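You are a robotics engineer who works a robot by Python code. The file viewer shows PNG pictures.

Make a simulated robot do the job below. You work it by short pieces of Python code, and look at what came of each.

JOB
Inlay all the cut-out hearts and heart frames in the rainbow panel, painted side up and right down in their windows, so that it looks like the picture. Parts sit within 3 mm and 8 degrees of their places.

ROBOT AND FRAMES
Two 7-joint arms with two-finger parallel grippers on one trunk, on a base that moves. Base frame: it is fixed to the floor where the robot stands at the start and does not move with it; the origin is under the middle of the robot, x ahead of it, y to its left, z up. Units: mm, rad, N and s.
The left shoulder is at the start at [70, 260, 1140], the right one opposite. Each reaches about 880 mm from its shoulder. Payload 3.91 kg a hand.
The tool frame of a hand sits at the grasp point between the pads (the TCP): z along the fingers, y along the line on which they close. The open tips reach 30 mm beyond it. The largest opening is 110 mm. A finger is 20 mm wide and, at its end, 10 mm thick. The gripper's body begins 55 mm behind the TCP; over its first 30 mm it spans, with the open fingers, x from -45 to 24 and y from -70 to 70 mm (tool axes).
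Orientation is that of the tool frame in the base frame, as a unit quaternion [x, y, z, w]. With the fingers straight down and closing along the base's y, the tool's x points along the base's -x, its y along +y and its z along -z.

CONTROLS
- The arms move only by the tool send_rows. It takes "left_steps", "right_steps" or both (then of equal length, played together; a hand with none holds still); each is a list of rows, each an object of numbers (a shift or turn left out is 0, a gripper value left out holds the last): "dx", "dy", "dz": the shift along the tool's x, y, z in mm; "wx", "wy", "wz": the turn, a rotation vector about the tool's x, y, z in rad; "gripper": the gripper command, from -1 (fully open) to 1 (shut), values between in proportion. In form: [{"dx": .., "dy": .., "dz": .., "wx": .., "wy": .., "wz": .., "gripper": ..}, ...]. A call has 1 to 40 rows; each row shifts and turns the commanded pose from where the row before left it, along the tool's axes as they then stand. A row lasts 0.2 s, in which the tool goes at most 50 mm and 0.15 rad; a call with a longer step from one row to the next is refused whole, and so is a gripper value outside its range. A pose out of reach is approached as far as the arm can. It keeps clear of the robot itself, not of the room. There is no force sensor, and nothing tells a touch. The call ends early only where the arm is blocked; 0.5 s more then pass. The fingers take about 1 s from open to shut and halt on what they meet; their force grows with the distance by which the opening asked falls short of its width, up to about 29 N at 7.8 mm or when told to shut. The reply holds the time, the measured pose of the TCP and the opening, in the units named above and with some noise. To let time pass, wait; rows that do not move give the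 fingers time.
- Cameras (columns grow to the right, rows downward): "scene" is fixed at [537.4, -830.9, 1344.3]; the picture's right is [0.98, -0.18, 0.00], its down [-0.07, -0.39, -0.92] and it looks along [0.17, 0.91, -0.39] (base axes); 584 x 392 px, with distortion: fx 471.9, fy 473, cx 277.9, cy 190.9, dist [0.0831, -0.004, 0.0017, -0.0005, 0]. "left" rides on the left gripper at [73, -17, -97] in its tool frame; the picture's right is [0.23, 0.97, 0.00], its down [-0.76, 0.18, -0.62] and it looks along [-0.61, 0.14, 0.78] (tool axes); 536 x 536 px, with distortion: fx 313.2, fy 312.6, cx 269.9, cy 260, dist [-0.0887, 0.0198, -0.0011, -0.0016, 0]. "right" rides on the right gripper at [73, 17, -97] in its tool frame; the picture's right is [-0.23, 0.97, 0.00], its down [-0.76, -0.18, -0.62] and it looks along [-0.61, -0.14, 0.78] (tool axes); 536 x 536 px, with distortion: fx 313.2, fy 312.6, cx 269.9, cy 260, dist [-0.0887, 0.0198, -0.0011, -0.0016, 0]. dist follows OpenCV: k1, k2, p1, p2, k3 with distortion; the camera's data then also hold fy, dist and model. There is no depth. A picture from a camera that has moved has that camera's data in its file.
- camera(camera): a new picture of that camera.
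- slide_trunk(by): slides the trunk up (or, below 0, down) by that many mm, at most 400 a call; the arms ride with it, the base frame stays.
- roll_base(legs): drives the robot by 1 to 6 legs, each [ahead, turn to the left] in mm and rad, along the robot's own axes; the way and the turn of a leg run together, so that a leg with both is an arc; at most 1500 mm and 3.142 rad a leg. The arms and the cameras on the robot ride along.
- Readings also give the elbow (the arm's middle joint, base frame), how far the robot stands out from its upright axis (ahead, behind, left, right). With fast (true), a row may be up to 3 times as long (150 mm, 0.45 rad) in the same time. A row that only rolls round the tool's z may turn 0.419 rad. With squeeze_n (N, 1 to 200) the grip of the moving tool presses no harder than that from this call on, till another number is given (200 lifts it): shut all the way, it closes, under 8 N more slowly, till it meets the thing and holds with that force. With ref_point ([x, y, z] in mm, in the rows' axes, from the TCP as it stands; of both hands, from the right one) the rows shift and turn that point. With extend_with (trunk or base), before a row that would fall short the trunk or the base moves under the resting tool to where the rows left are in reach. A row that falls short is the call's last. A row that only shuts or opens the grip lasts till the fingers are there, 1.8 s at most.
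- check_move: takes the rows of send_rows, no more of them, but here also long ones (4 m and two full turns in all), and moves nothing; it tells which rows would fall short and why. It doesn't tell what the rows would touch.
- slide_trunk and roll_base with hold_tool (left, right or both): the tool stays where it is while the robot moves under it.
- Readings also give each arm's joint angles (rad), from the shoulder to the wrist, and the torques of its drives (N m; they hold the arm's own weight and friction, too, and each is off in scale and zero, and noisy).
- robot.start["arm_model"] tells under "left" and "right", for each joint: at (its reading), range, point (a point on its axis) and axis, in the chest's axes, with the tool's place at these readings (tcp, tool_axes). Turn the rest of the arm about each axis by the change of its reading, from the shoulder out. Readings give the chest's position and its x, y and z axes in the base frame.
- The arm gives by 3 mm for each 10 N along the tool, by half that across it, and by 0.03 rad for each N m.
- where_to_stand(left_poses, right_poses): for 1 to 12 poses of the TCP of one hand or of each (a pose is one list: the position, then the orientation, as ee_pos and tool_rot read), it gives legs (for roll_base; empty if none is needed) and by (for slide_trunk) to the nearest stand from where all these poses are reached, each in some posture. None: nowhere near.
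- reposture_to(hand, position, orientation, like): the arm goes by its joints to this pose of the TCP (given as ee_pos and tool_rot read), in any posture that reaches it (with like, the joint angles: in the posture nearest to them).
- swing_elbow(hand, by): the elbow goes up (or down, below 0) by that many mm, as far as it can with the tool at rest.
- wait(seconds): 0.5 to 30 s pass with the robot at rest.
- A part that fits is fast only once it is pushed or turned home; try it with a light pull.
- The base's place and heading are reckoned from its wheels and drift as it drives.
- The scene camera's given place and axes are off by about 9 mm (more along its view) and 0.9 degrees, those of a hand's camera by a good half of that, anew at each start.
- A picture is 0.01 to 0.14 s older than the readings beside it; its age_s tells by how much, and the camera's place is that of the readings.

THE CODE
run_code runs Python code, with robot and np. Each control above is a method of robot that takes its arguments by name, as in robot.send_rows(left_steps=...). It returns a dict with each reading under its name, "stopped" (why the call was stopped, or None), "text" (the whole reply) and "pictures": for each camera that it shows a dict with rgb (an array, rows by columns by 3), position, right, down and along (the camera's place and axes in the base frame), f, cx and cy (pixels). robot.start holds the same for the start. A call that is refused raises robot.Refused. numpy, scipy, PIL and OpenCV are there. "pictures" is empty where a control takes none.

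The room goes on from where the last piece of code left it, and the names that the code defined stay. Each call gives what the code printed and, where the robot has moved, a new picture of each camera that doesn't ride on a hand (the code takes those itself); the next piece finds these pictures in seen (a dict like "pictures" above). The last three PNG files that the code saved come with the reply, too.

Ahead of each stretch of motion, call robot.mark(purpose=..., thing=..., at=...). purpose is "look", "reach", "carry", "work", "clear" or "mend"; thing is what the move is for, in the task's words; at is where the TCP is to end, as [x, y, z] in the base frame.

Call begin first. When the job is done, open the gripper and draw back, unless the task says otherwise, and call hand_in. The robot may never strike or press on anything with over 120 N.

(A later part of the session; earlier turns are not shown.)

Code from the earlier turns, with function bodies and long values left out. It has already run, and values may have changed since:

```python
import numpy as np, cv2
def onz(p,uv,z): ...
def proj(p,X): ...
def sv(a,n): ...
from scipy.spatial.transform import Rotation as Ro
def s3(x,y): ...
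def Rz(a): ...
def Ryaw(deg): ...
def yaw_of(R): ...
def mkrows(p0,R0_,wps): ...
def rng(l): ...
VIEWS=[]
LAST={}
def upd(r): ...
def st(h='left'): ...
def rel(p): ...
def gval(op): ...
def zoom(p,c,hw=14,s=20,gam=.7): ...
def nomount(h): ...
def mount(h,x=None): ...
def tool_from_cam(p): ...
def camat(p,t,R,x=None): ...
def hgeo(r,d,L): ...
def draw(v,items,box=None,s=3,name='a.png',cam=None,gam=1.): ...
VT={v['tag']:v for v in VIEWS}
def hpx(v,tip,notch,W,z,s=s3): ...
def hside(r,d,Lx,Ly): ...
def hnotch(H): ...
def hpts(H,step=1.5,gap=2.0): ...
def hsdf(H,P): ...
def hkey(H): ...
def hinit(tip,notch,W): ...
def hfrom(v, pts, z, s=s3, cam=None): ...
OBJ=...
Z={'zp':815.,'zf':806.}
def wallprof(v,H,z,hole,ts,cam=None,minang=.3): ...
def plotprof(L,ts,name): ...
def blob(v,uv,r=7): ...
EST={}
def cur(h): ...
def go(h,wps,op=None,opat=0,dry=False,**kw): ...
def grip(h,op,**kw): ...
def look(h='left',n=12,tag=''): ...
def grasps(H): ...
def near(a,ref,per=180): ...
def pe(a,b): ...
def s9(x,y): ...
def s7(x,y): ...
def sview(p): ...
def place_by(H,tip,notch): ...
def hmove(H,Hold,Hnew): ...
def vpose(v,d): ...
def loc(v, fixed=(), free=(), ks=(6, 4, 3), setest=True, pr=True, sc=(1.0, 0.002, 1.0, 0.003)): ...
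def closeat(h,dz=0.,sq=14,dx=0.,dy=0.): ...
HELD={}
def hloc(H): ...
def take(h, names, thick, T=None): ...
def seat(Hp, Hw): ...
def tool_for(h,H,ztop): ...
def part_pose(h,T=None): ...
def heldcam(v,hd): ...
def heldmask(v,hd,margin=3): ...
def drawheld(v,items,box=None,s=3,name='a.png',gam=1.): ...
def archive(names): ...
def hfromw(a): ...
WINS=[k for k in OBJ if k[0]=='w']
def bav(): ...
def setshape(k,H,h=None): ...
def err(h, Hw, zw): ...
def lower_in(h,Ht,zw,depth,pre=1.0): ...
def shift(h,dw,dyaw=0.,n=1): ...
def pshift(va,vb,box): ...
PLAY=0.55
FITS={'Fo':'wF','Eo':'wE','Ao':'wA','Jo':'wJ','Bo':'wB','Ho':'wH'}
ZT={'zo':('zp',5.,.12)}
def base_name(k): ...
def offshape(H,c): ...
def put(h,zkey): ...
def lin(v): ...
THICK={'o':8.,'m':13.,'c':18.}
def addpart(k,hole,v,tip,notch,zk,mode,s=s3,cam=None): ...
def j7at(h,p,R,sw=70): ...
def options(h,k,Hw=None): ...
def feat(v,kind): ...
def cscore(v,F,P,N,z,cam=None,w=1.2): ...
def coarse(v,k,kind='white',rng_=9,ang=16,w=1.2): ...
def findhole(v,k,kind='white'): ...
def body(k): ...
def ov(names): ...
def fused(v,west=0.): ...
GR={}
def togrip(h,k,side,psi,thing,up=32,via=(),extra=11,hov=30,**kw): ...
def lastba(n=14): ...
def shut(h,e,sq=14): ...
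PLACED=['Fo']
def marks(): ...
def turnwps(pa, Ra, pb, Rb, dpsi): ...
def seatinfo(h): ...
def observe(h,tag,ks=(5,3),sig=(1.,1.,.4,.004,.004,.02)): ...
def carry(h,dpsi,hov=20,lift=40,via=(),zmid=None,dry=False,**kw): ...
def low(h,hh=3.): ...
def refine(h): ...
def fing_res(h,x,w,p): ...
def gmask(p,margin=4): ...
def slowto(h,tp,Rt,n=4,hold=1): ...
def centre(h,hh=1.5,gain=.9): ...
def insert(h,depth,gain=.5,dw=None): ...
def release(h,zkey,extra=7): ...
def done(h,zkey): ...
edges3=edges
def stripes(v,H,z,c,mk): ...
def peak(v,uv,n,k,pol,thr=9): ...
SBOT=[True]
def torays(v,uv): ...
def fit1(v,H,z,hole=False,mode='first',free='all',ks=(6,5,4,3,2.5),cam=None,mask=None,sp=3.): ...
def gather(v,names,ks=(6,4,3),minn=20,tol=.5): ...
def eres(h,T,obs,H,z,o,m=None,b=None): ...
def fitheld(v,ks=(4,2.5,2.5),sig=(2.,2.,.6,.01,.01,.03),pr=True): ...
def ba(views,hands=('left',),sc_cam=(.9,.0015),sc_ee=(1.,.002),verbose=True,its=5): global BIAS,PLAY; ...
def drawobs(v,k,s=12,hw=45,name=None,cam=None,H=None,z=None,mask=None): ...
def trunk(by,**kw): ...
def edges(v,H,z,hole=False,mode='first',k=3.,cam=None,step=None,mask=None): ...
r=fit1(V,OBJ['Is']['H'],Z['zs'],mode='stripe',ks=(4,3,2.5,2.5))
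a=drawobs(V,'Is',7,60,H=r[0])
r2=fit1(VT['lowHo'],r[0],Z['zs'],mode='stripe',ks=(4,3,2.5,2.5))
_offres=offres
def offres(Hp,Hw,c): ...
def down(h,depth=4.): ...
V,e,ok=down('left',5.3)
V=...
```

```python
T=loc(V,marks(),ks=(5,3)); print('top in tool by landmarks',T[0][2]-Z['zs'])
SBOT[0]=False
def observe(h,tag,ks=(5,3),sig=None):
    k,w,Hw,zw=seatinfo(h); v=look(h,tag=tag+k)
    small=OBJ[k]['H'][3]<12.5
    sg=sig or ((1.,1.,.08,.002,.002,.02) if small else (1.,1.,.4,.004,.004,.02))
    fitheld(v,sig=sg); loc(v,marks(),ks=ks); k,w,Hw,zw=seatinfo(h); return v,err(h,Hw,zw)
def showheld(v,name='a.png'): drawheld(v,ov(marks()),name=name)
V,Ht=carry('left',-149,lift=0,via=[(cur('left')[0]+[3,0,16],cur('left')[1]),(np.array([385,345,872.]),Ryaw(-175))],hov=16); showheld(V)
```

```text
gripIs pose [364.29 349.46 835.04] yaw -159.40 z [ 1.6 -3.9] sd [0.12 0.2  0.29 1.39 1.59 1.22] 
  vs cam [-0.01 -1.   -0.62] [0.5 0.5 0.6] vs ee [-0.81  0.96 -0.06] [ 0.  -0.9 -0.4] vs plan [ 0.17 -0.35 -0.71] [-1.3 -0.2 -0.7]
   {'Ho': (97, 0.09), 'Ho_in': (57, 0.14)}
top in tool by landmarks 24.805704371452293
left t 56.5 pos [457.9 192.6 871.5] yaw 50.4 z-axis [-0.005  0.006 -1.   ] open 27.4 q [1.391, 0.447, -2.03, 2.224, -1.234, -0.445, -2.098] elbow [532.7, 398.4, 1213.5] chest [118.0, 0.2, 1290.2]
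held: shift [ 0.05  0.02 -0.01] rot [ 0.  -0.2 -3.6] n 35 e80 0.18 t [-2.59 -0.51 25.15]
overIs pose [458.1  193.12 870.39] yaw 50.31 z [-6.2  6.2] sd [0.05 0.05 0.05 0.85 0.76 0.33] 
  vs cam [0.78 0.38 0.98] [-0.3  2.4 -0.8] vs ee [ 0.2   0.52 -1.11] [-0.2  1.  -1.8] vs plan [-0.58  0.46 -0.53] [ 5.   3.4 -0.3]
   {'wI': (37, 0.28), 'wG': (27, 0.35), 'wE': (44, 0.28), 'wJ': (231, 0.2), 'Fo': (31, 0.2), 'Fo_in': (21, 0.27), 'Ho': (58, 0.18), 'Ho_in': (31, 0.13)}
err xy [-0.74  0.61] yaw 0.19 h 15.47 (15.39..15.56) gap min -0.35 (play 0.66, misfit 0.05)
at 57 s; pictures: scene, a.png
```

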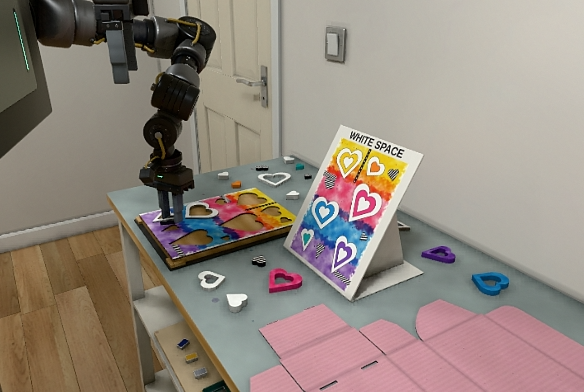

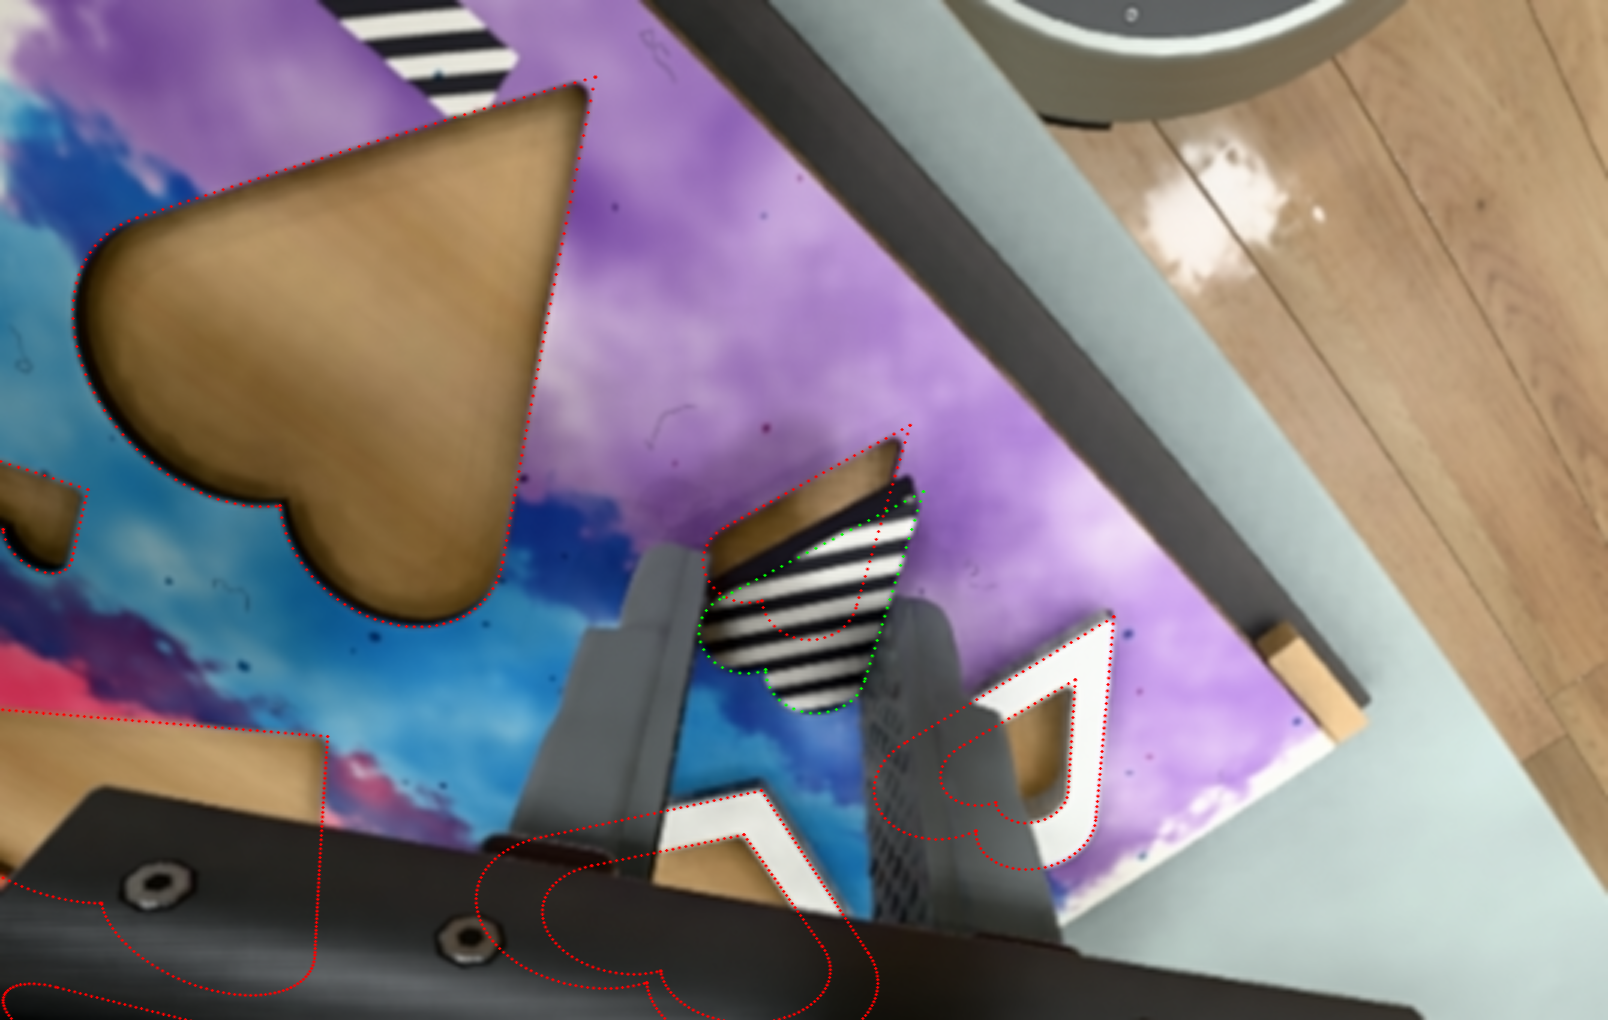

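```python
def setz(h,zt):
    # slide the held pose along the camera ray to a known depth
    hd=HELD[h]; c,_=mount(h); hd['t']=c+(hd['t']-c)*(zt-c[2])/(hd['t'][2]-c[2])
def stat(h):
    k,w,Hw,zw=seatinfo(h); hd=HELD[h]; Ht,cl,_=seat(hd['H'][k],Hw); t,R=part_pose(h); b=t-R[:,2]*hd['thick']
    P,_=hpts(hd['H'][k],1,2.5); W=b+np.c_[P,np.zeros(len(P))]@R.T
    return dict(e=b[:2]-Ht[:2],h=b[2]-zw,hmax=W[:,2].max()-zw,over=hsdf(Hw,W).max()+cl,cl=cl)
def low(h,hh=3.,gain=.8):
    k,w,Hw,zw=seatinfo(h); hd=HELD[h]; Ht=seat(hd['H'][k],Hw)[0]; tp,Rt=tool_for(h,Ht,zw+hd['thick']+hh); p0,R0_=cur(h)
    tp[:2]=p0[:2]+gain*(tp-p0)[:2]; Rt=Ro.from_rotvec(gain*Ro.from_matrix(Rt@R0_.T).as_rotvec()).as_matrix()@R0_
    go(h,[(p0+(tp-p0)*[1,1,.6],Rt),(tp,Rt)],vmax=12,acc=7,vend=2.5,blend=3); return observe(h,'low')
def insert(h,depth,gain=.6,dw=None):
    k,w,Hw,zw=seatinfo(h); hd=HELD[h]; Ht=seat(hd['H'][k],Hw)[0]; p0,R0_=cur(h)
    t,R=part_pose(h); b=t-R[:,2]*hd['thick']; hh=b[2]-zw; d=(Ht[:2]-b[:2])*gain if dw is None else np.array(dw)
    dy=(Ht[2]-np.arctan2(R[1,0],R[0,0])+np.pi)%(2*np.pi)-np.pi; R1=Rz(dy*.7)@R0_ if abs(dy)>.004 else R0_
    tot=hh+depth; z1=max(0,hh-.9); n=max(2,int(np.ceil((tot-z1)/2.)))
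    wps=[(p0+np.r_[d,-z1],R1)]+[(p0+np.r_[d,-z1-(tot-z1)*(i+1)/n],R1) for i in range(n)]
    upd(robot.send_rows(**{h+'_steps':mkrows(p0,R0_,wps)})); EST[h]=wps[-1]
    return observe(h,'in',sig=(1,1,.5,.02,.02,.02))
def setin(h,depth,lim=.75):
    v,Ht=low(h); s=stat(h)
    if s['over']>lim:
        v,Ht=centre(h,1.6,.65); s=stat(h)
        if s['over']>lim+.1: print('not centred'); return v,False
    v,Ht=insert(h,depth); s=stat(h); return v,s['hmax']<-.9
setz('left',24.9); Ht=refine('left') if False else None
V,ok=setin('left',2.6); print(ok); showheld(V)
```

```text
held: shift [-0.02  0.01 -0.  ] rot [ 0.  -0.1 -1.2] n 36 e80 0.15 t [-2.47 -0.53 24.9 ]
lowIs pose [458.71 192.71 856.95] yaw 50.32 z [-6.   6.7] sd [0.05 0.05 0.05 1.04 0.97 0.39] 
  vs cam [ 1.28 -0.34  0.89] [ 0.8  1.7 -2.7] vs ee [-0.89  0.61 -0.25] [ 0.3  0.8 -1.7] vs plan [ 0.06 -0.18 -0.72] [4.6 2.4 2.8]
   {'wJ': (245, 0.19), 'Fo': (23, 0.35), 'Ho': (53, 0.12), 'Ho_in': (32, 0.16)}
err xy [-0.19  0.1 ] yaw 0.27 h 2.28 (2.19..2.38) gap min 0.40 (play 0.66, misfit 0.05)
held: shift [ 0.05  0.02 -0.06] rot [ 2.7 -4.3  0.8] n 35 e80 0.16 t [-2.42 -0.51 24.84]
inIs pose [458.83 192.74 851.85] yaw 49.82 z [-5.6  7.4] sd [0.05 0.05 0.05 1.23 0.97 0.39] 
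  vs cam [ 0.92 -0.88  0.46] [-0.6  1.2 -1. ] vs ee [-0.67  1.34  0.55] [ 1.   0.4 -2.2] vs plan [ 0.01  0.09 -0.21] [ 0.7 -0.4 -5.4]
   {'wJ': (234, 0.19), 'Ho': (56, 0.14), 'Ho_in': (30, 0.19)}
err xy [-0.04  0.13] yaw -0.28 h -2.75 (-2.94..-2.64) gap min 0.45 (play 0.66, misfit 0.05)
True
at 59 s; pictures: scene, a.png
```

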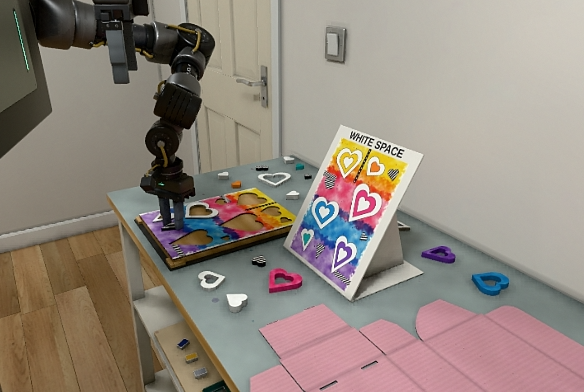

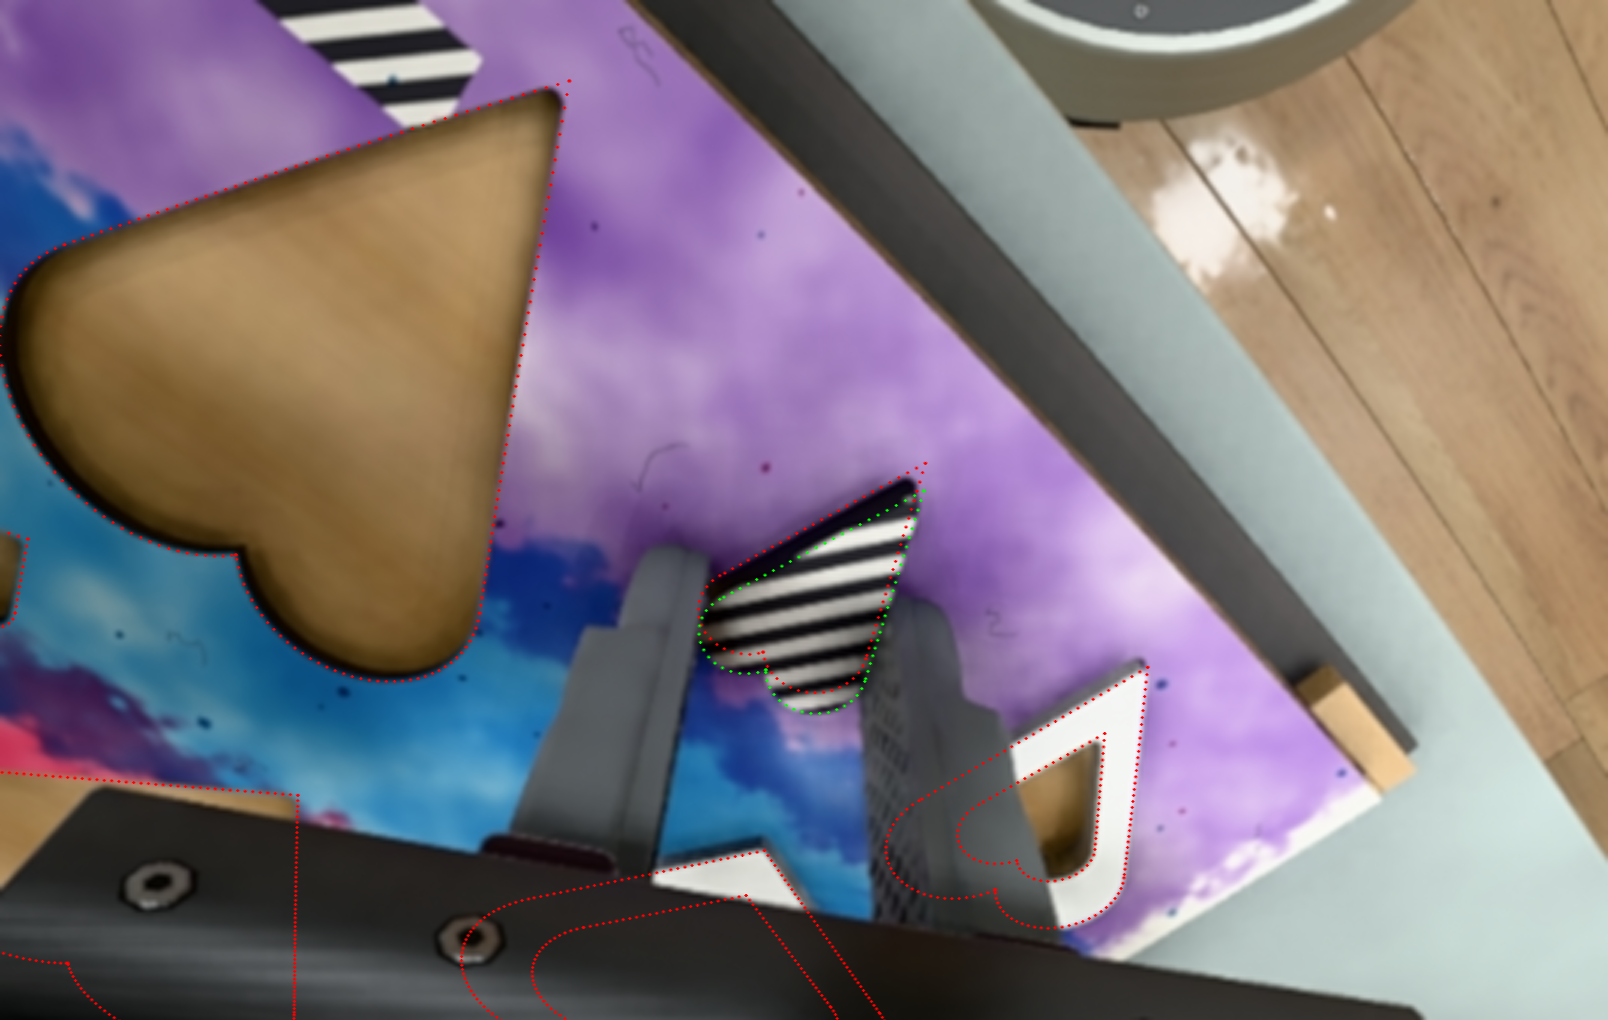

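```python
Z['zsp']=Z['zo']+2; ZT['zsp']=('zo',2.,.15)
V=release('left','zsp'); a=draw(V,[],box=(180,130,360,280),s=6); done('left','zsp'); SBOT[0]=True
def marks():
    filled={FITS[k] for k in PLACED}
    return [k for k in WINS if k not in filled]+[n for k in PLACED for n in body(k) if n not in filled and OBJ[n]['mode']!='stripe']
for k in('Bo',): OBJ[k]['H'][:2]+=[3,2]; options('left',k)
```

```text
left t 59.3 pos [459.7 191.5 851.1] yaw 50.0 z-axis [-0.005  0.006 -1.   ] open 34.6 q [1.346, 0.449, -2.037, 2.171, -1.21, -0.475, -2.162] elbow [528.4, 400.3, 1198.2] chest [117.9, 0.1, 1290.2]
held: shift [-0.43 -0.09  0.6 ] rot [  8.1 -10.   11.1] n 64 e80 0.23 t [-2.85 -0.61 26.29]
relIs pose [458.98 192.87 851.66] yaw 49.83 z [-5.7  7.2] sd [0.05 0.05 0.05 1.25 0.98 0.42] 
  vs cam [ 0.99 -0.84  0.48] [-0.7  1.3 -1.1] vs ee [-0.72  1.37  0.56] [ 0.8  0.6 -2.2] vs plan [ 0.15  0.13 -0.19] [-0.2  0.2  0.1]
   {'wJ': (232, 0.18), 'Ho': (48, 0.14), 'Ho_in': (23, 0.22)}
err xy [0.58 0.55] yaw -0.91 h -4.39 (-4.99..-4.24) gap min -0.23 (play 0.66, misfit 0.05)
top over expected -0.79
 side 0 fl 90 width 53.8 foot 11/30 at [540. -11.] psi 50 -> -132  j7 -2.16 -> -2.19 -> 0.16
 side 0 fl -90 width 53.8 foot 11/30 at [540. -11.] psi -130 -> 48  j7 -2.16 -> 0.96 -> -2.98
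 side 1 fl 90 width 49.2 foot 14/37 at [539. -27.] psi 133 -> -48  j7 -2.16 -> -0.73 -> 1.59
 side 1 fl -90 width 49.2 foot 14/37 at [539. -27.] psi -47 -> 132  j7 -2.16 -> 2.41 -> -1.55
at 59 s; pictures: scene, a.png
```

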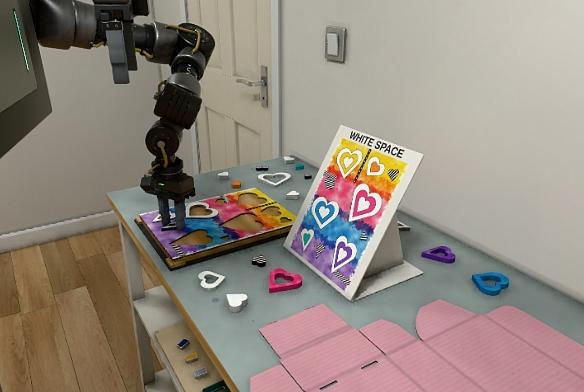

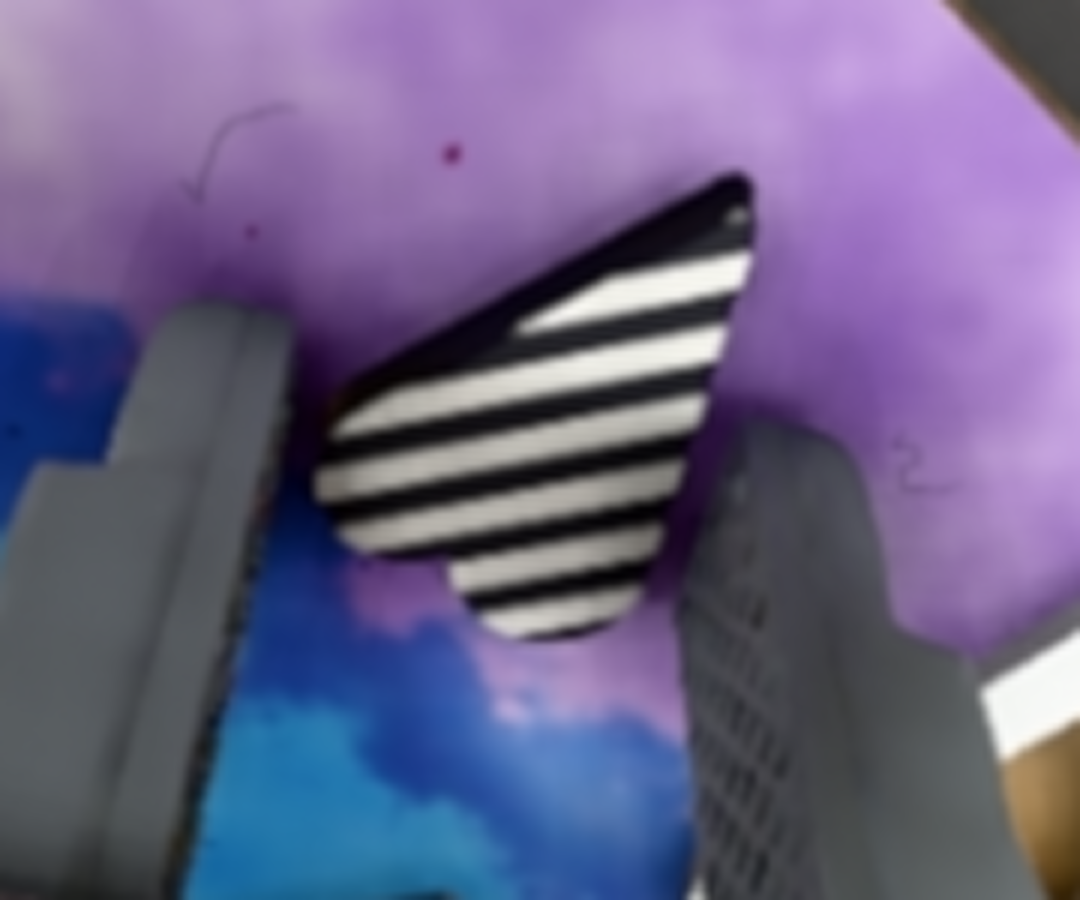

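```python
V['obs'].pop('Is',None); OBJ['Is']['H'][:3]=OBJ['wI']['H'][:3]
def survey(h,k,kind='white',hole=False,**kw):
    v=VIEWS[-1]; z=Z[OBJ[k]['z']]
    if OBJ[k]['mode']!='stripe': coarse(v,k,kind,**kw)
    H0=OBJ[k]['H']; H=fit1(v,H0,z,mode=OBJ[k]['mode'],free='pose')[0]; r=fit1(v,H,z,mode=OBJ[k]['mode'],ks=(3,2.5,2.5)); print(k,'fit',r[0].round(2),round(r[1],2),r[2],'| expected',H0[3:].round(2))
    OBJ[k]['H']=r[0]
    if hole: findhole(v,k,kind)
    gather(v,body(k)+marks(),ks=(5,3)); lastba(); print(list(v['obs']),OBJ[k]['H'].round(2),'dx',v['dx'][:3].round(2))
    draw(v,ov(body(k)+marks()))
V=togrip('left','Bo',0,50,'small white heart frame',up=28,hov=32,via=[(np.array([490,120,882.]),Ryaw(50))])
survey('left','Bo',hole=True)
```

```text
left t 61.6 pos [538.5 -12.3 869.7] yaw 49.8 z-axis [ 0.004 -0.005 -1.   ] open 64.8 q [1.438, -0.084, -1.986, 1.609, -1.168, -0.152, -2.154] elbow [555.6, 199.5, 1230.0] chest [118.4, 0.5, 1292.0]
coarse Bo 60.0 [-2.12 -4.46  0.1 ]
Bo fit [530.19 -21.49   3.4   18.05  15.44  14.29  34.38   7.85] 0.12 155 | expected [17.68 15.09 14.14 33.86  7.39]
hole 60.0 0.54 [533.24 -21.4    3.4   10.28   8.8    7.73  19.21   4.35] 0.11 83
BA cost 679.3 bias [ 0.08  0.17  0.09 -0.24] play 0.690 {'zf': 808.05, 'zo': 824.02, 'zp': 819.73, 'zs': 810.14} [array([ 2.08,  3.31, -9.91,  3.12, -1.17, -7.76])]
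['Bo', 'Bo_in'] [530.19 -21.55   3.4   17.98  15.35  14.27  34.25   7.82] dx [ 0.12 -0.52  0.19]
at 62 s; pictures: scene, a.png
```

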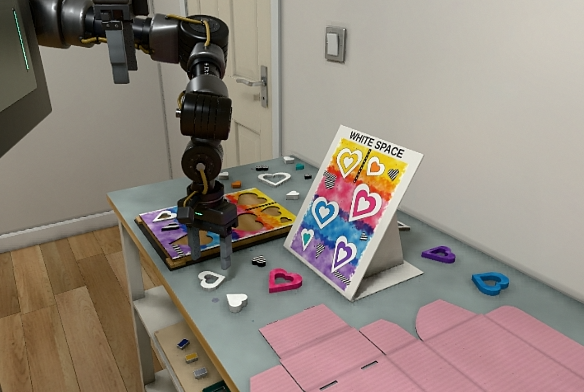

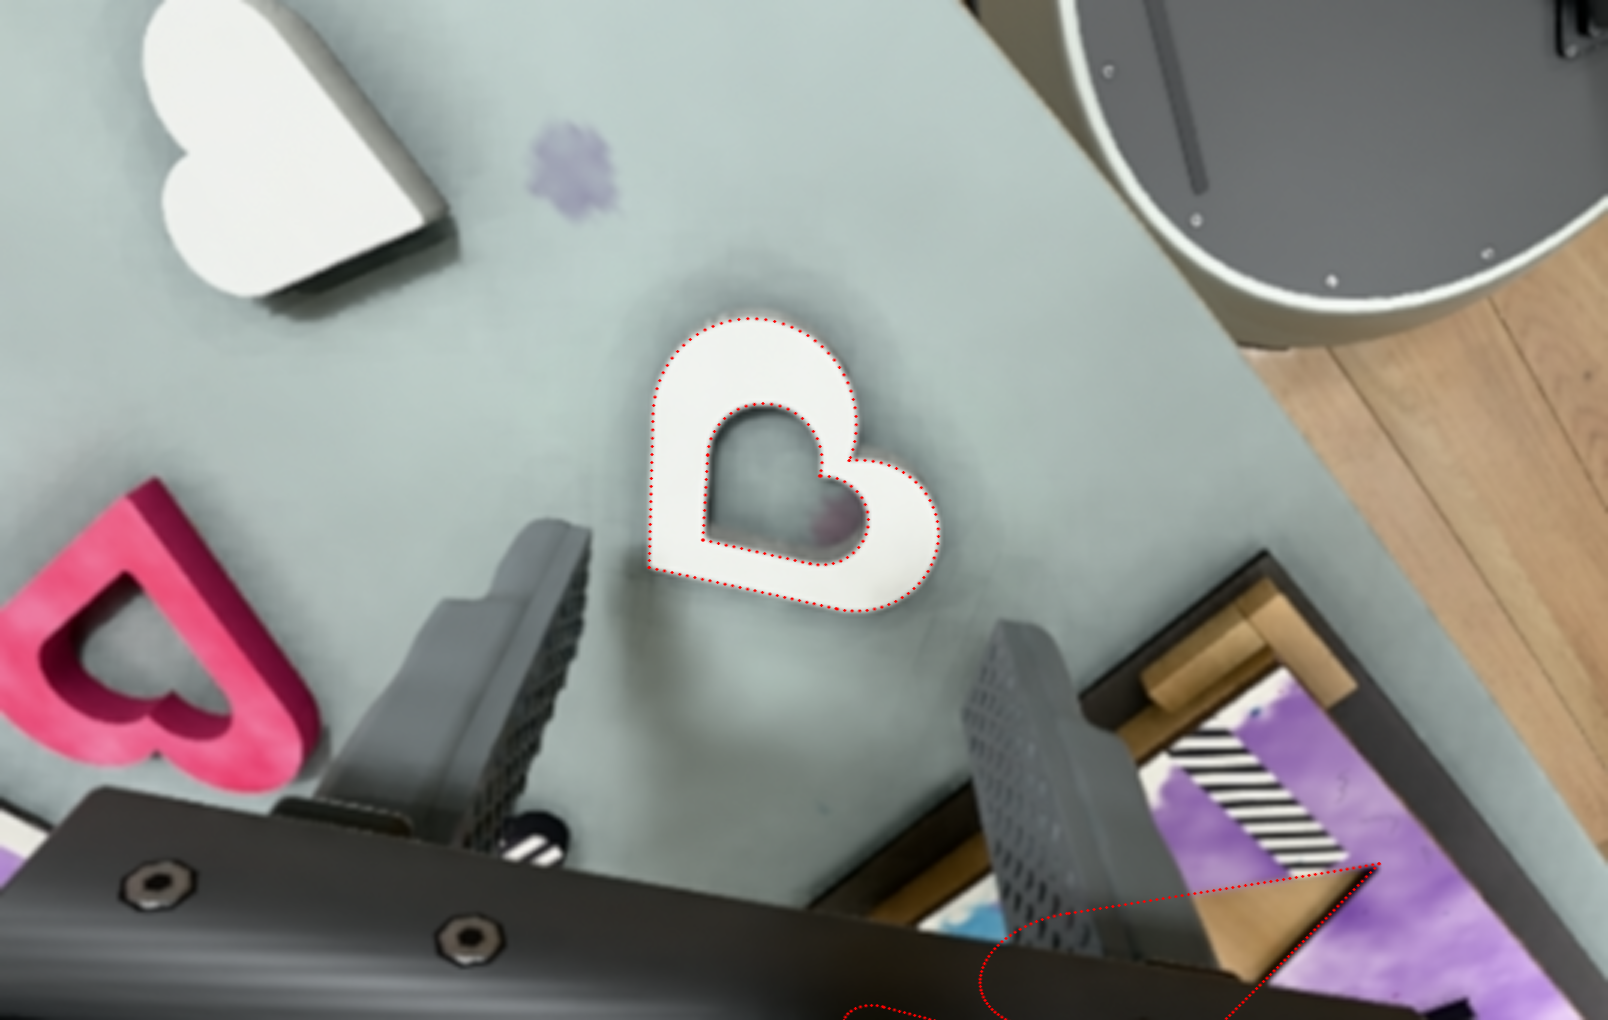

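```python
V,e,ok=down('left',4.)
if ok:
    V=shut('left',e)
    V,Ht=carry('left',176,lift=45,hov=16); Ht=refine('left'); showheld(V)
else: draw(V,ov(body('Bo')))
```

```text
left t 63.0 pos [538.  -13.3 837.7] yaw 56.3 z-axis [ 0.002 -0.004 -1.   ] open 64.8 q [1.367, -0.096, -2.012, 1.531, -1.14, -0.188, -2.101] elbow [552.0, 195.2, 1204.8] chest [118.5, 0.7, 1292.0]
atBo pose [537.95 -13.08 836.35] yaw 56.31 z [ 2.8 -2.9] sd [0.71 0.71 0.1  1.54 1.51 1.66] 
  vs cam [ 0.05 -0.22  0.86] [ 1.  -0.1 -0. ] vs ee [-0.05  0.22 -1.35] [ 0.6 -0.9  0.1] vs plan [1.41 1.29 2.3 ] [-2.9 -2.8 -2. ]
   {'Bo': (185, 0.1), 'Bo_in': (101, 0.15)}
grasp in tool [ 1.2   0.06 28.3 ] yaw 0.1
left t 64.1 pos [538.4 -14.2 834.8] yaw 56.3 z-axis [ 0.001 -0.002 -1.   ] open 54.3 q [1.365, -0.096, -2.012, 1.529, -1.138, -0.19, -2.101] elbow [549.1, 197.0, 1203.5] chest [118.4, 0.7, 1292.0]
held: shift [ 0.48 -0.04  0.42] rot [3.1 0.  8.8] n 332 e80 0.15 t [11.17  1.32 26.43]
width 54.63
left t 69.9 pos [697.  229.  872.7] yaw -131.2 z-axis [ 0.003 -0.003 -1.   ] open 54.3 q [1.386, 0.408, -1.801, 1.272, -1.227, -0.077, 0.147] elbow [541.1, 384.2, 1216.8] chest [118.8, 0.1, 1291.3]
held: shift [-0.05  0.02  0.11] rot [2.9 0.6 0.4] n 326 e80 0.19 t [11.12  1.34 26.53]
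overBo pose [696.47 230.53 870.52] yaw -131.11 z [ 4.1 -0.4] sd [0.05 0.06 0.11 0.92 0.94 0.43] 
  vs cam [-0.32  0.29 -0.36] [ 1.3 -0.4  1.2] vs ee [-0.53  1.53 -2.18] [ 2.4 -0.6  2.1] vs plan [-1.61  0.91  0.37] [-1.6 -4.1  7.4]
   {'wB': (59, 0.25), 'wA': (164, 0.12), 'wD': (24, 0.22), 'wE': (59, 0.26), 'Fo': (30, 0.22)}
err xy [-1.56  0.89] yaw 0.40 h 16.29 (16.21..16.34) gap min -1.19 (play 0.66, misfit 0.07)
BA cost 718.2 bias [ 0.09  0.16  0.1  -0.21] play 0.701 {'zf': 808.04, 'zo': 824.02, 'zp': 819.77, 'zs': 810.14} [array([ 2.09,  3.34, -9.93,  3.2 , -1.12, -7.48])]
held: shift [-0.13  0.04  0.25] rot [ 0.6 -0.5 -1. ] n 327 e80 0.16 t [10.99  1.38 26.78]
wB [706.55 237.04   0.11  18.7   16.03  14.28  35.26   8.01] {'wB': 0.13, 'wA': 0.09, 'wD': 0.21, 'wE': 0.17, 'Fo': 0.12}
err xy [-1.58  0.73] yaw 0.38 h 16.14 (16.10..16.16) gap min -1.06 (play 0.68, misfit 0.04)
at 70 s; pictures: scene, a.png
```

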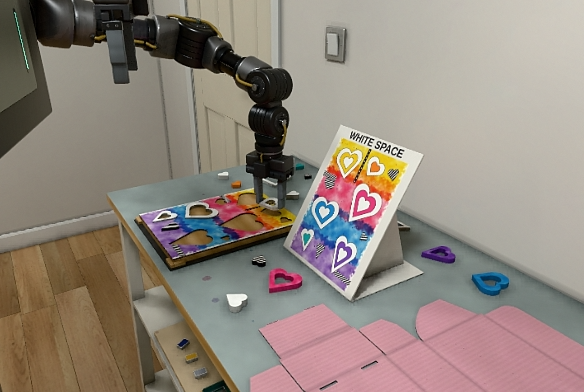

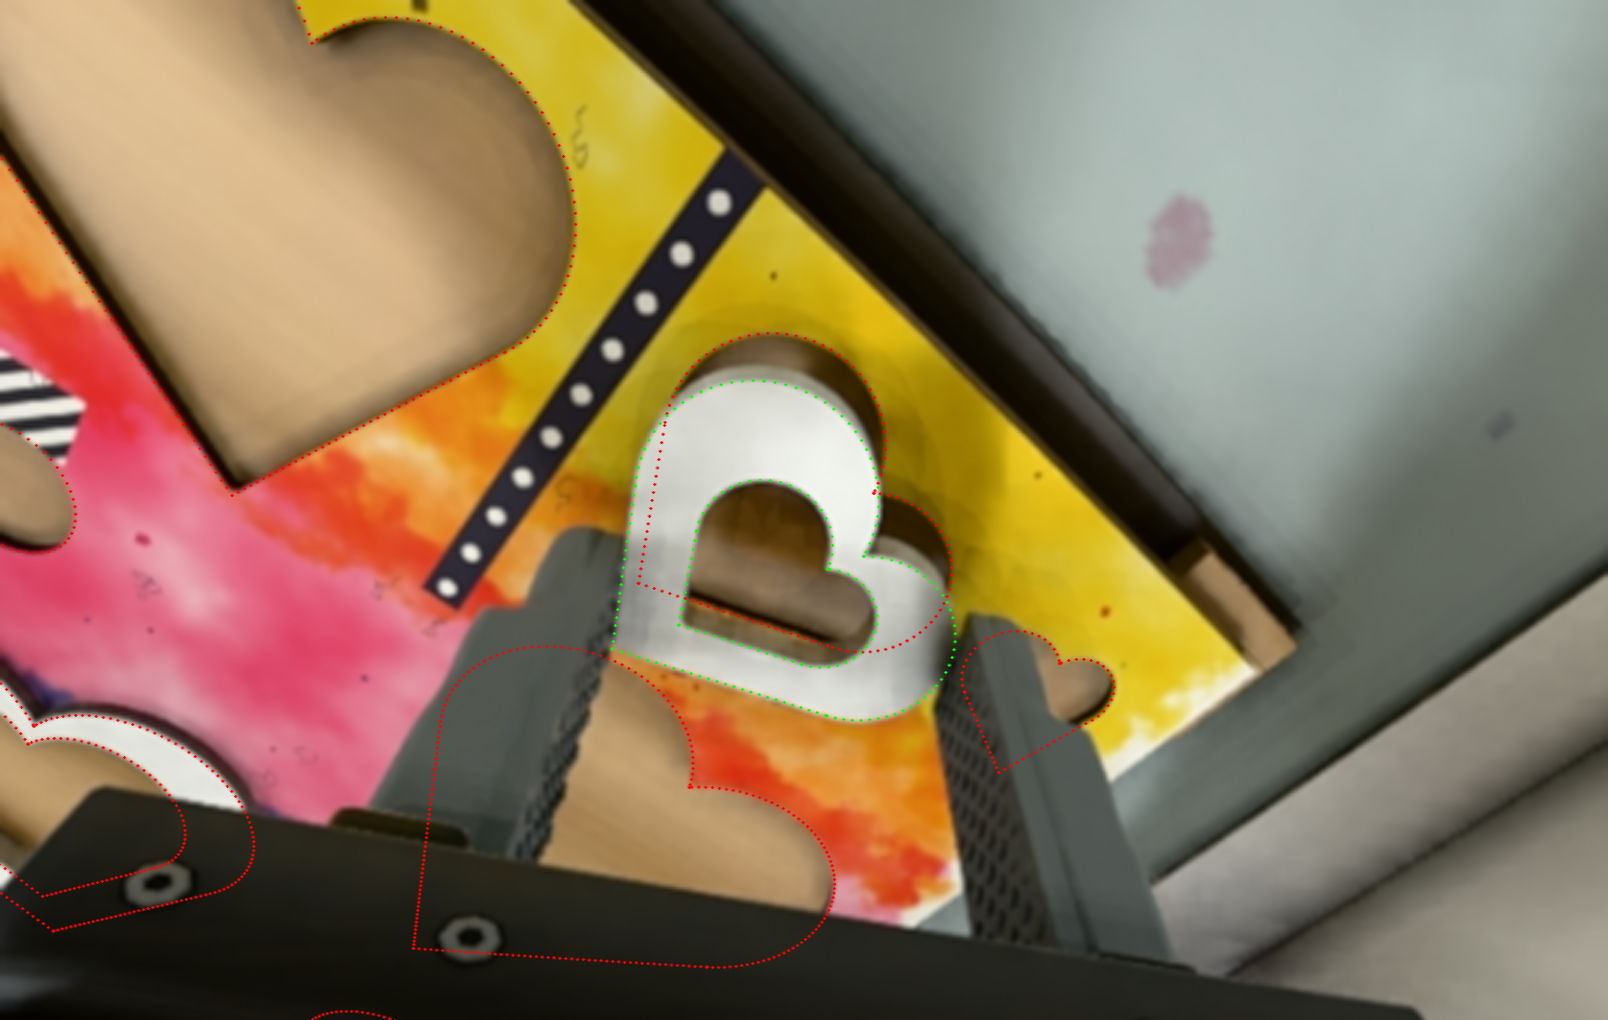

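```python
V,ok=setin('left',2.6); print(ok)
if ok: V=release('left','zo')
showheld(V)
```

```text
held: shift [-0.03  0.01  0.08] rot [ 0.7 -2.  -0.7] n 333 e80 0.15 t [10.97  1.38 26.86]
lowBo pose [698.28 229.05 857.37] yaw -131.18 z [ 3.8 -0.5] sd [0.07 0.07 0.13 1.09 1.35 0.66] 
  vs cam [ 0.05 -1.4   0.87] [ 1.4 -0.2  0.9] vs ee [-0.92  1.55 -0.43] [1.4 1.5 2.6] vs plan [ 0.44 -0.83 -0.17] [ 0.6 -1.   4.4]
   {'wA': (153, 0.1), 'wE': (49, 0.14)}
err xy [ 0.1  -0.67] yaw 0.36 h 2.77 (2.75..2.79) gap min -0.01 (play 0.68, misfit 0.04)
held: shift [-0.03  0.08 -0.02] rot [-4.7 -3.1 -0.6] n 333 e80 0.15 t [10.94  1.47 26.83]
inBo pose [697.73 228.15 854.23] yaw -131.72 z [-4.4  0.5] sd [0.06 0.05 0.13 0.95 1.28 0.54] 
  vs cam [ 0.64 -0.91 -0.92] [ 1.7 -0.4  0.9] vs ee [ 0.13 -0.75 -0.37] [ 0.3 -0.1  2.1] vs plan [-0.49 -1.3   2.23] [ 1.   8.2 -5. ]
   {'wB': (33, 0.14), 'wA': (146, 0.1), 'wE': (50, 0.17)}
err xy [-0.61 -1.73] yaw -0.14 h -0.41 (-0.62..-0.18) gap min -1.18 (play 0.68, misfit 0.04)
False
at 72 s; pictures: scene, a.png
```

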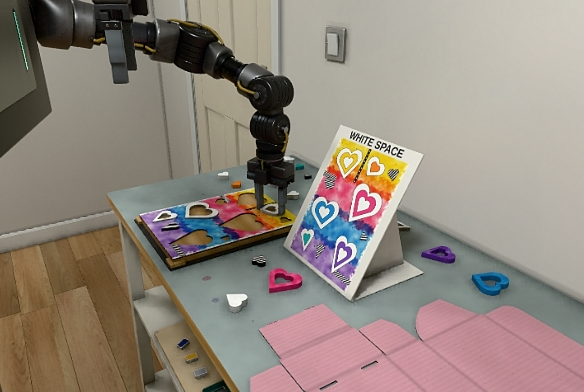

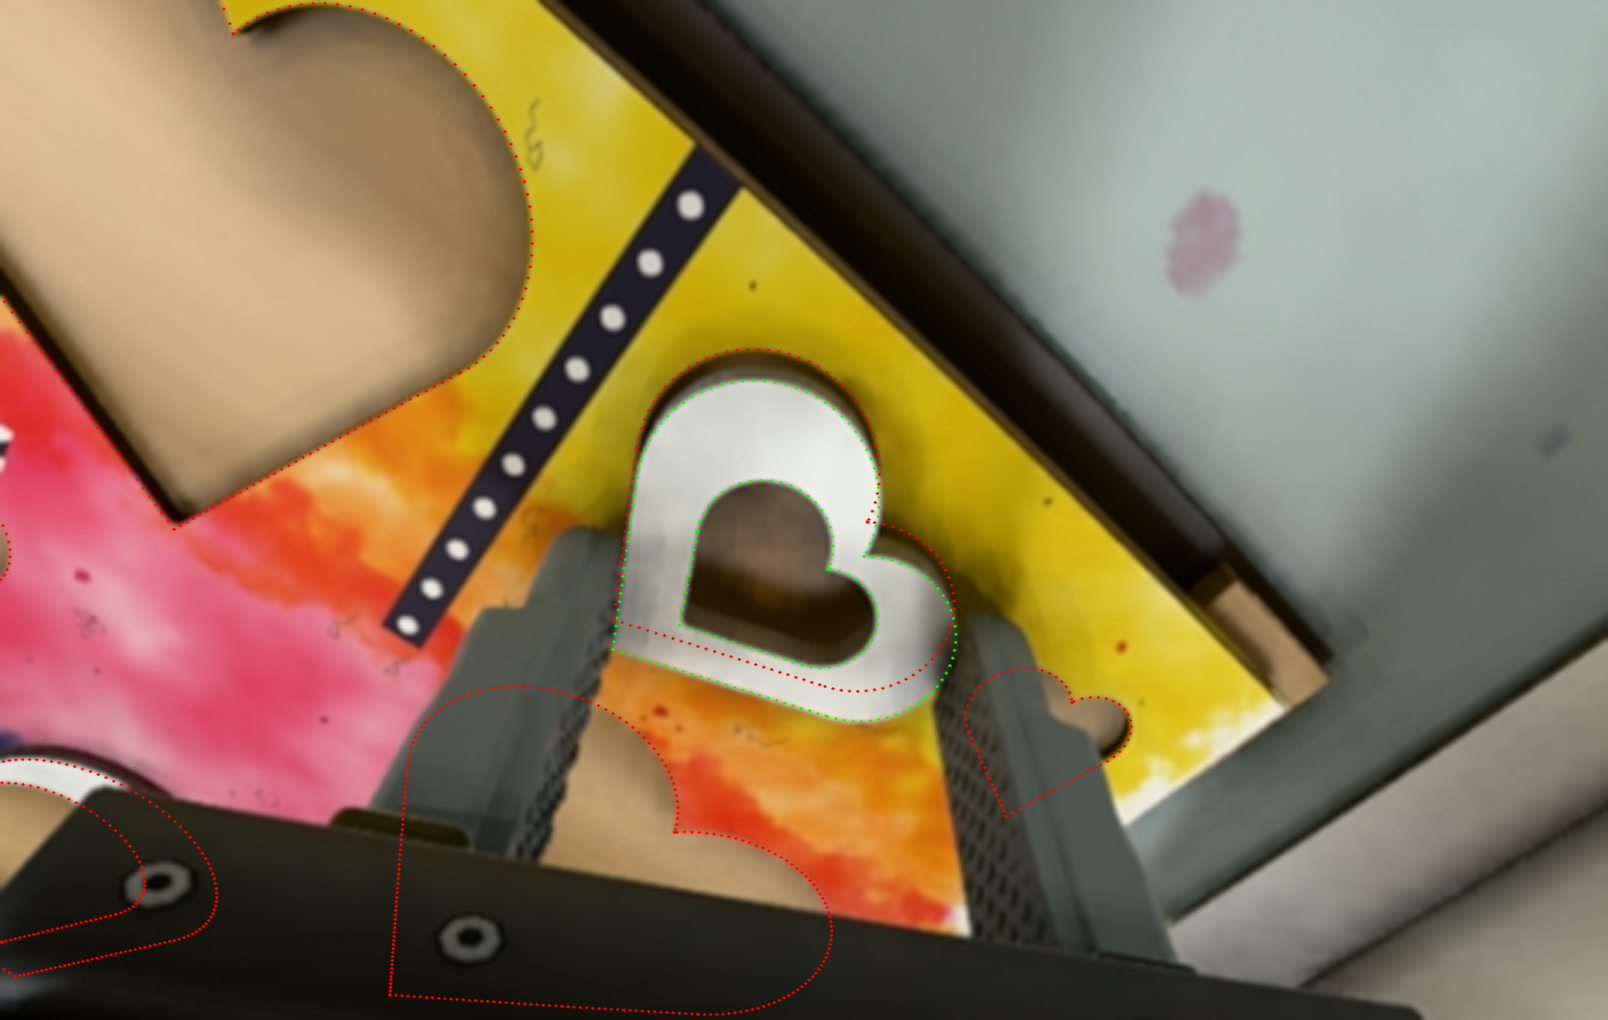

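```python
def slide(h,gain=.85,dz=0.,dw=None):
    s=stat(h); d=-s['e']*gain if dw is None else np.array(dw); p0,R0_=cur(h); slowto(h,p0+np.r_[d,dz],R0_,n=3,hold=1)
    return observe(h,'slide',sig=(1,1,.5,.02,.02,.02))
V,Ht=slide('left',.8,.5)
```

```text
held: shift [-0.02 -0.    0.1 ] rot [ -0.2 -11.5  -1.2] n 333 e80 0.16 t [10.92  1.46 26.94]
slideBo pose [698.43 230.51 852.85] yaw -131.78 z [-5.5 -0.3] sd [0.07 0.06 0.12 1.06 1.29 0.69] 
  vs cam [ 0.14 -1.02  0.48] [1.  0.1 2.1] vs ee [-0.07 -0.49 -0.75] [2.1 0.  2.9] vs plan [ 0.21  0.98 -1.87] [-0.8  1.1 -1. ]
   {'wA': (164, 0.11), 'wE': (46, 0.18)}
err xy [-0.02  0.51] yaw -0.14 h -1.90 (-2.46..-1.39) gap min 0.16 (play 0.68, misfit 0.04)
at 73 s; pictures: scene
```

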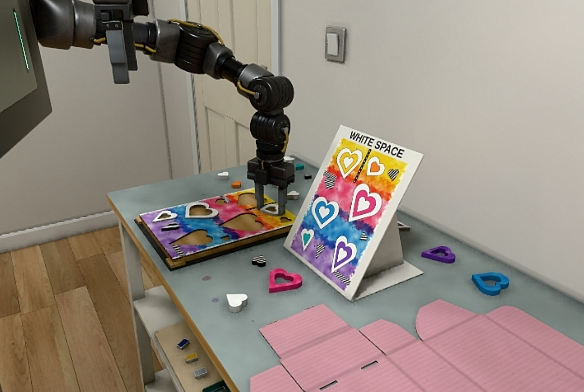

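```python
V=release('left','zo'); draw(V,[],box=(170,100,370,270),s=6); done('left','zo')
Z['zm']=Z['zf']+4; ZT['zm']=('zf',4.,3.)
def addpart(k,hole,v,tip,notch,zk,mode,s=s3,cam=None):
    a=onz(cam or v['cam'],[s(*tip),s(*notch)],Z[zk])[:,:2]
    OBJ[k]=dict(H=place_by(offshape(OBJ[hole]['H'],PLAY),*a),z=zk,hole=False,mode=mode); FITS[k]=hole
addpart('Bm','Bo_in',VT['mid'],(1210,366),(1225,272),'zm','first')
OBJ['Bm']['H']=fit1(VT['mid'],OBJ['Bm']['H'],Z['zm'],free='pose',ks=(3,3))[0]
for t in('mid','hovF','atF','rolled','start','trunk','overF'): gather(VT[t],['Bm'],ks=(5,3),minn=14); print(t,'Bm' in VT[t]['obs'])
lastba(); print(OBJ['Bm']['H'].round(2),OBJ['Bo_in']['H'].round(2))
sv(np.hstack([drawobs(VT[t],'Bm',5,50) for t in('mid','hovF','atF')]),'b.png')
for k in('Bm','Eo'): print(k); options('left',k)
```

```text
left t 73.5 pos [698.7 231.5 853.4] yaw -131.9 z-axis [-0.005 -0.002 -1.   ] open 60.9 q [1.358, 0.387, -1.817, 1.208, -1.199, -0.066, 0.098] elbow [540.8, 375.0, 1203.8] chest [121.3, 0.2, 1291.9]
held: shift [-0.99  0.18  0.21] rot [-0.8 25.3  4.8] n 393 e80 0.15 t [ 9.93  1.65 29.  ]
relBo pose [698.65 231.07 852.61] yaw -131.79 z [-5.3 -1.1] sd [0.07 0.06 0.12 1.06 1.29 0.69] 
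  vs cam [-0.18 -1.5   0.  ] [1.  0.5 2.1] vs ee [-0.05 -0.43 -0.79] [ 1.4 -0.2  2.7] vs plan [ 0.22  0.56 -0.24] [-0.7 -0.2 -0.2]
   {'wA': (165, 0.1), 'wE': (48, 0.18)}
err xy [-0.18  0.33] yaw -0.42 h -4.21 (-4.31..-4.09) gap min 0.23 (play 0.68, misfit 0.04)
top over expected -0.45
mid True
hovF True
atF True
rolled True
start True
trunk True
overF True
BA cost 803.8 bias [ 0.1   0.16  0.1  -0.2 ] play 0.717 {'zf': 808.06, 'zm': 810.99, 'zo': 824.02, 'zp': 819.79, 'zs': 810.15} [array([ 2.  ,  3.29, -9.91,  3.22, -0.81, -8.31])]
[630.43 467.74   2.33   9.65   8.22   7.7   18.39   4.35] [703.4  238.1    0.11  10.36   8.93   7.69  19.36   4.47]
Bm
 side 0 fl 90 width 29.4 foot 6/16 at [635. 467.] psi -5 -> -132  j7 0.10 -> 1.92 -> 0.15
 side 0 fl -90 width 29.4 foot 6/16 at [635. 467.] psi 175 -> 48  j7 0.10 -> -1.22 -> -2.99
 side 1 fl 90 width 26.7 foot 8/20 at [628. 462.] psi 78 -> -49  j7 0.10 -> -2.88 -> 1.59
 side 1 fl -90 width 26.7 foot 8/20 at [628. 462.] psi -102 -> 131  j7 0.10 -> 0.26 -> -1.55
Eo
 side 0 fl 90 width 93.3 foot 47/74 at [758. 497.] psi -59 -> -137  j7 0.10 -> 1.02 -> 0.38
 side 0 fl -90 width 93.3 foot 47/74 at [758. 497.] psi 121 -> 43  j7 0.10 -> -2.13 -> -2.76
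 side 1 fl 90 width 90.7 foot 44/74 at [740. 496.] psi 46 -> -32  j7 0.10 -> 2.57 -> 2.19
 side 1 fl -90 width 90.7 foot 44/74 at [740. 496.] psi -134 -> 148  j7 0.10 -> -0.57 -> -0.95
at 74 s; pictures: scene, a.png, b.png
```

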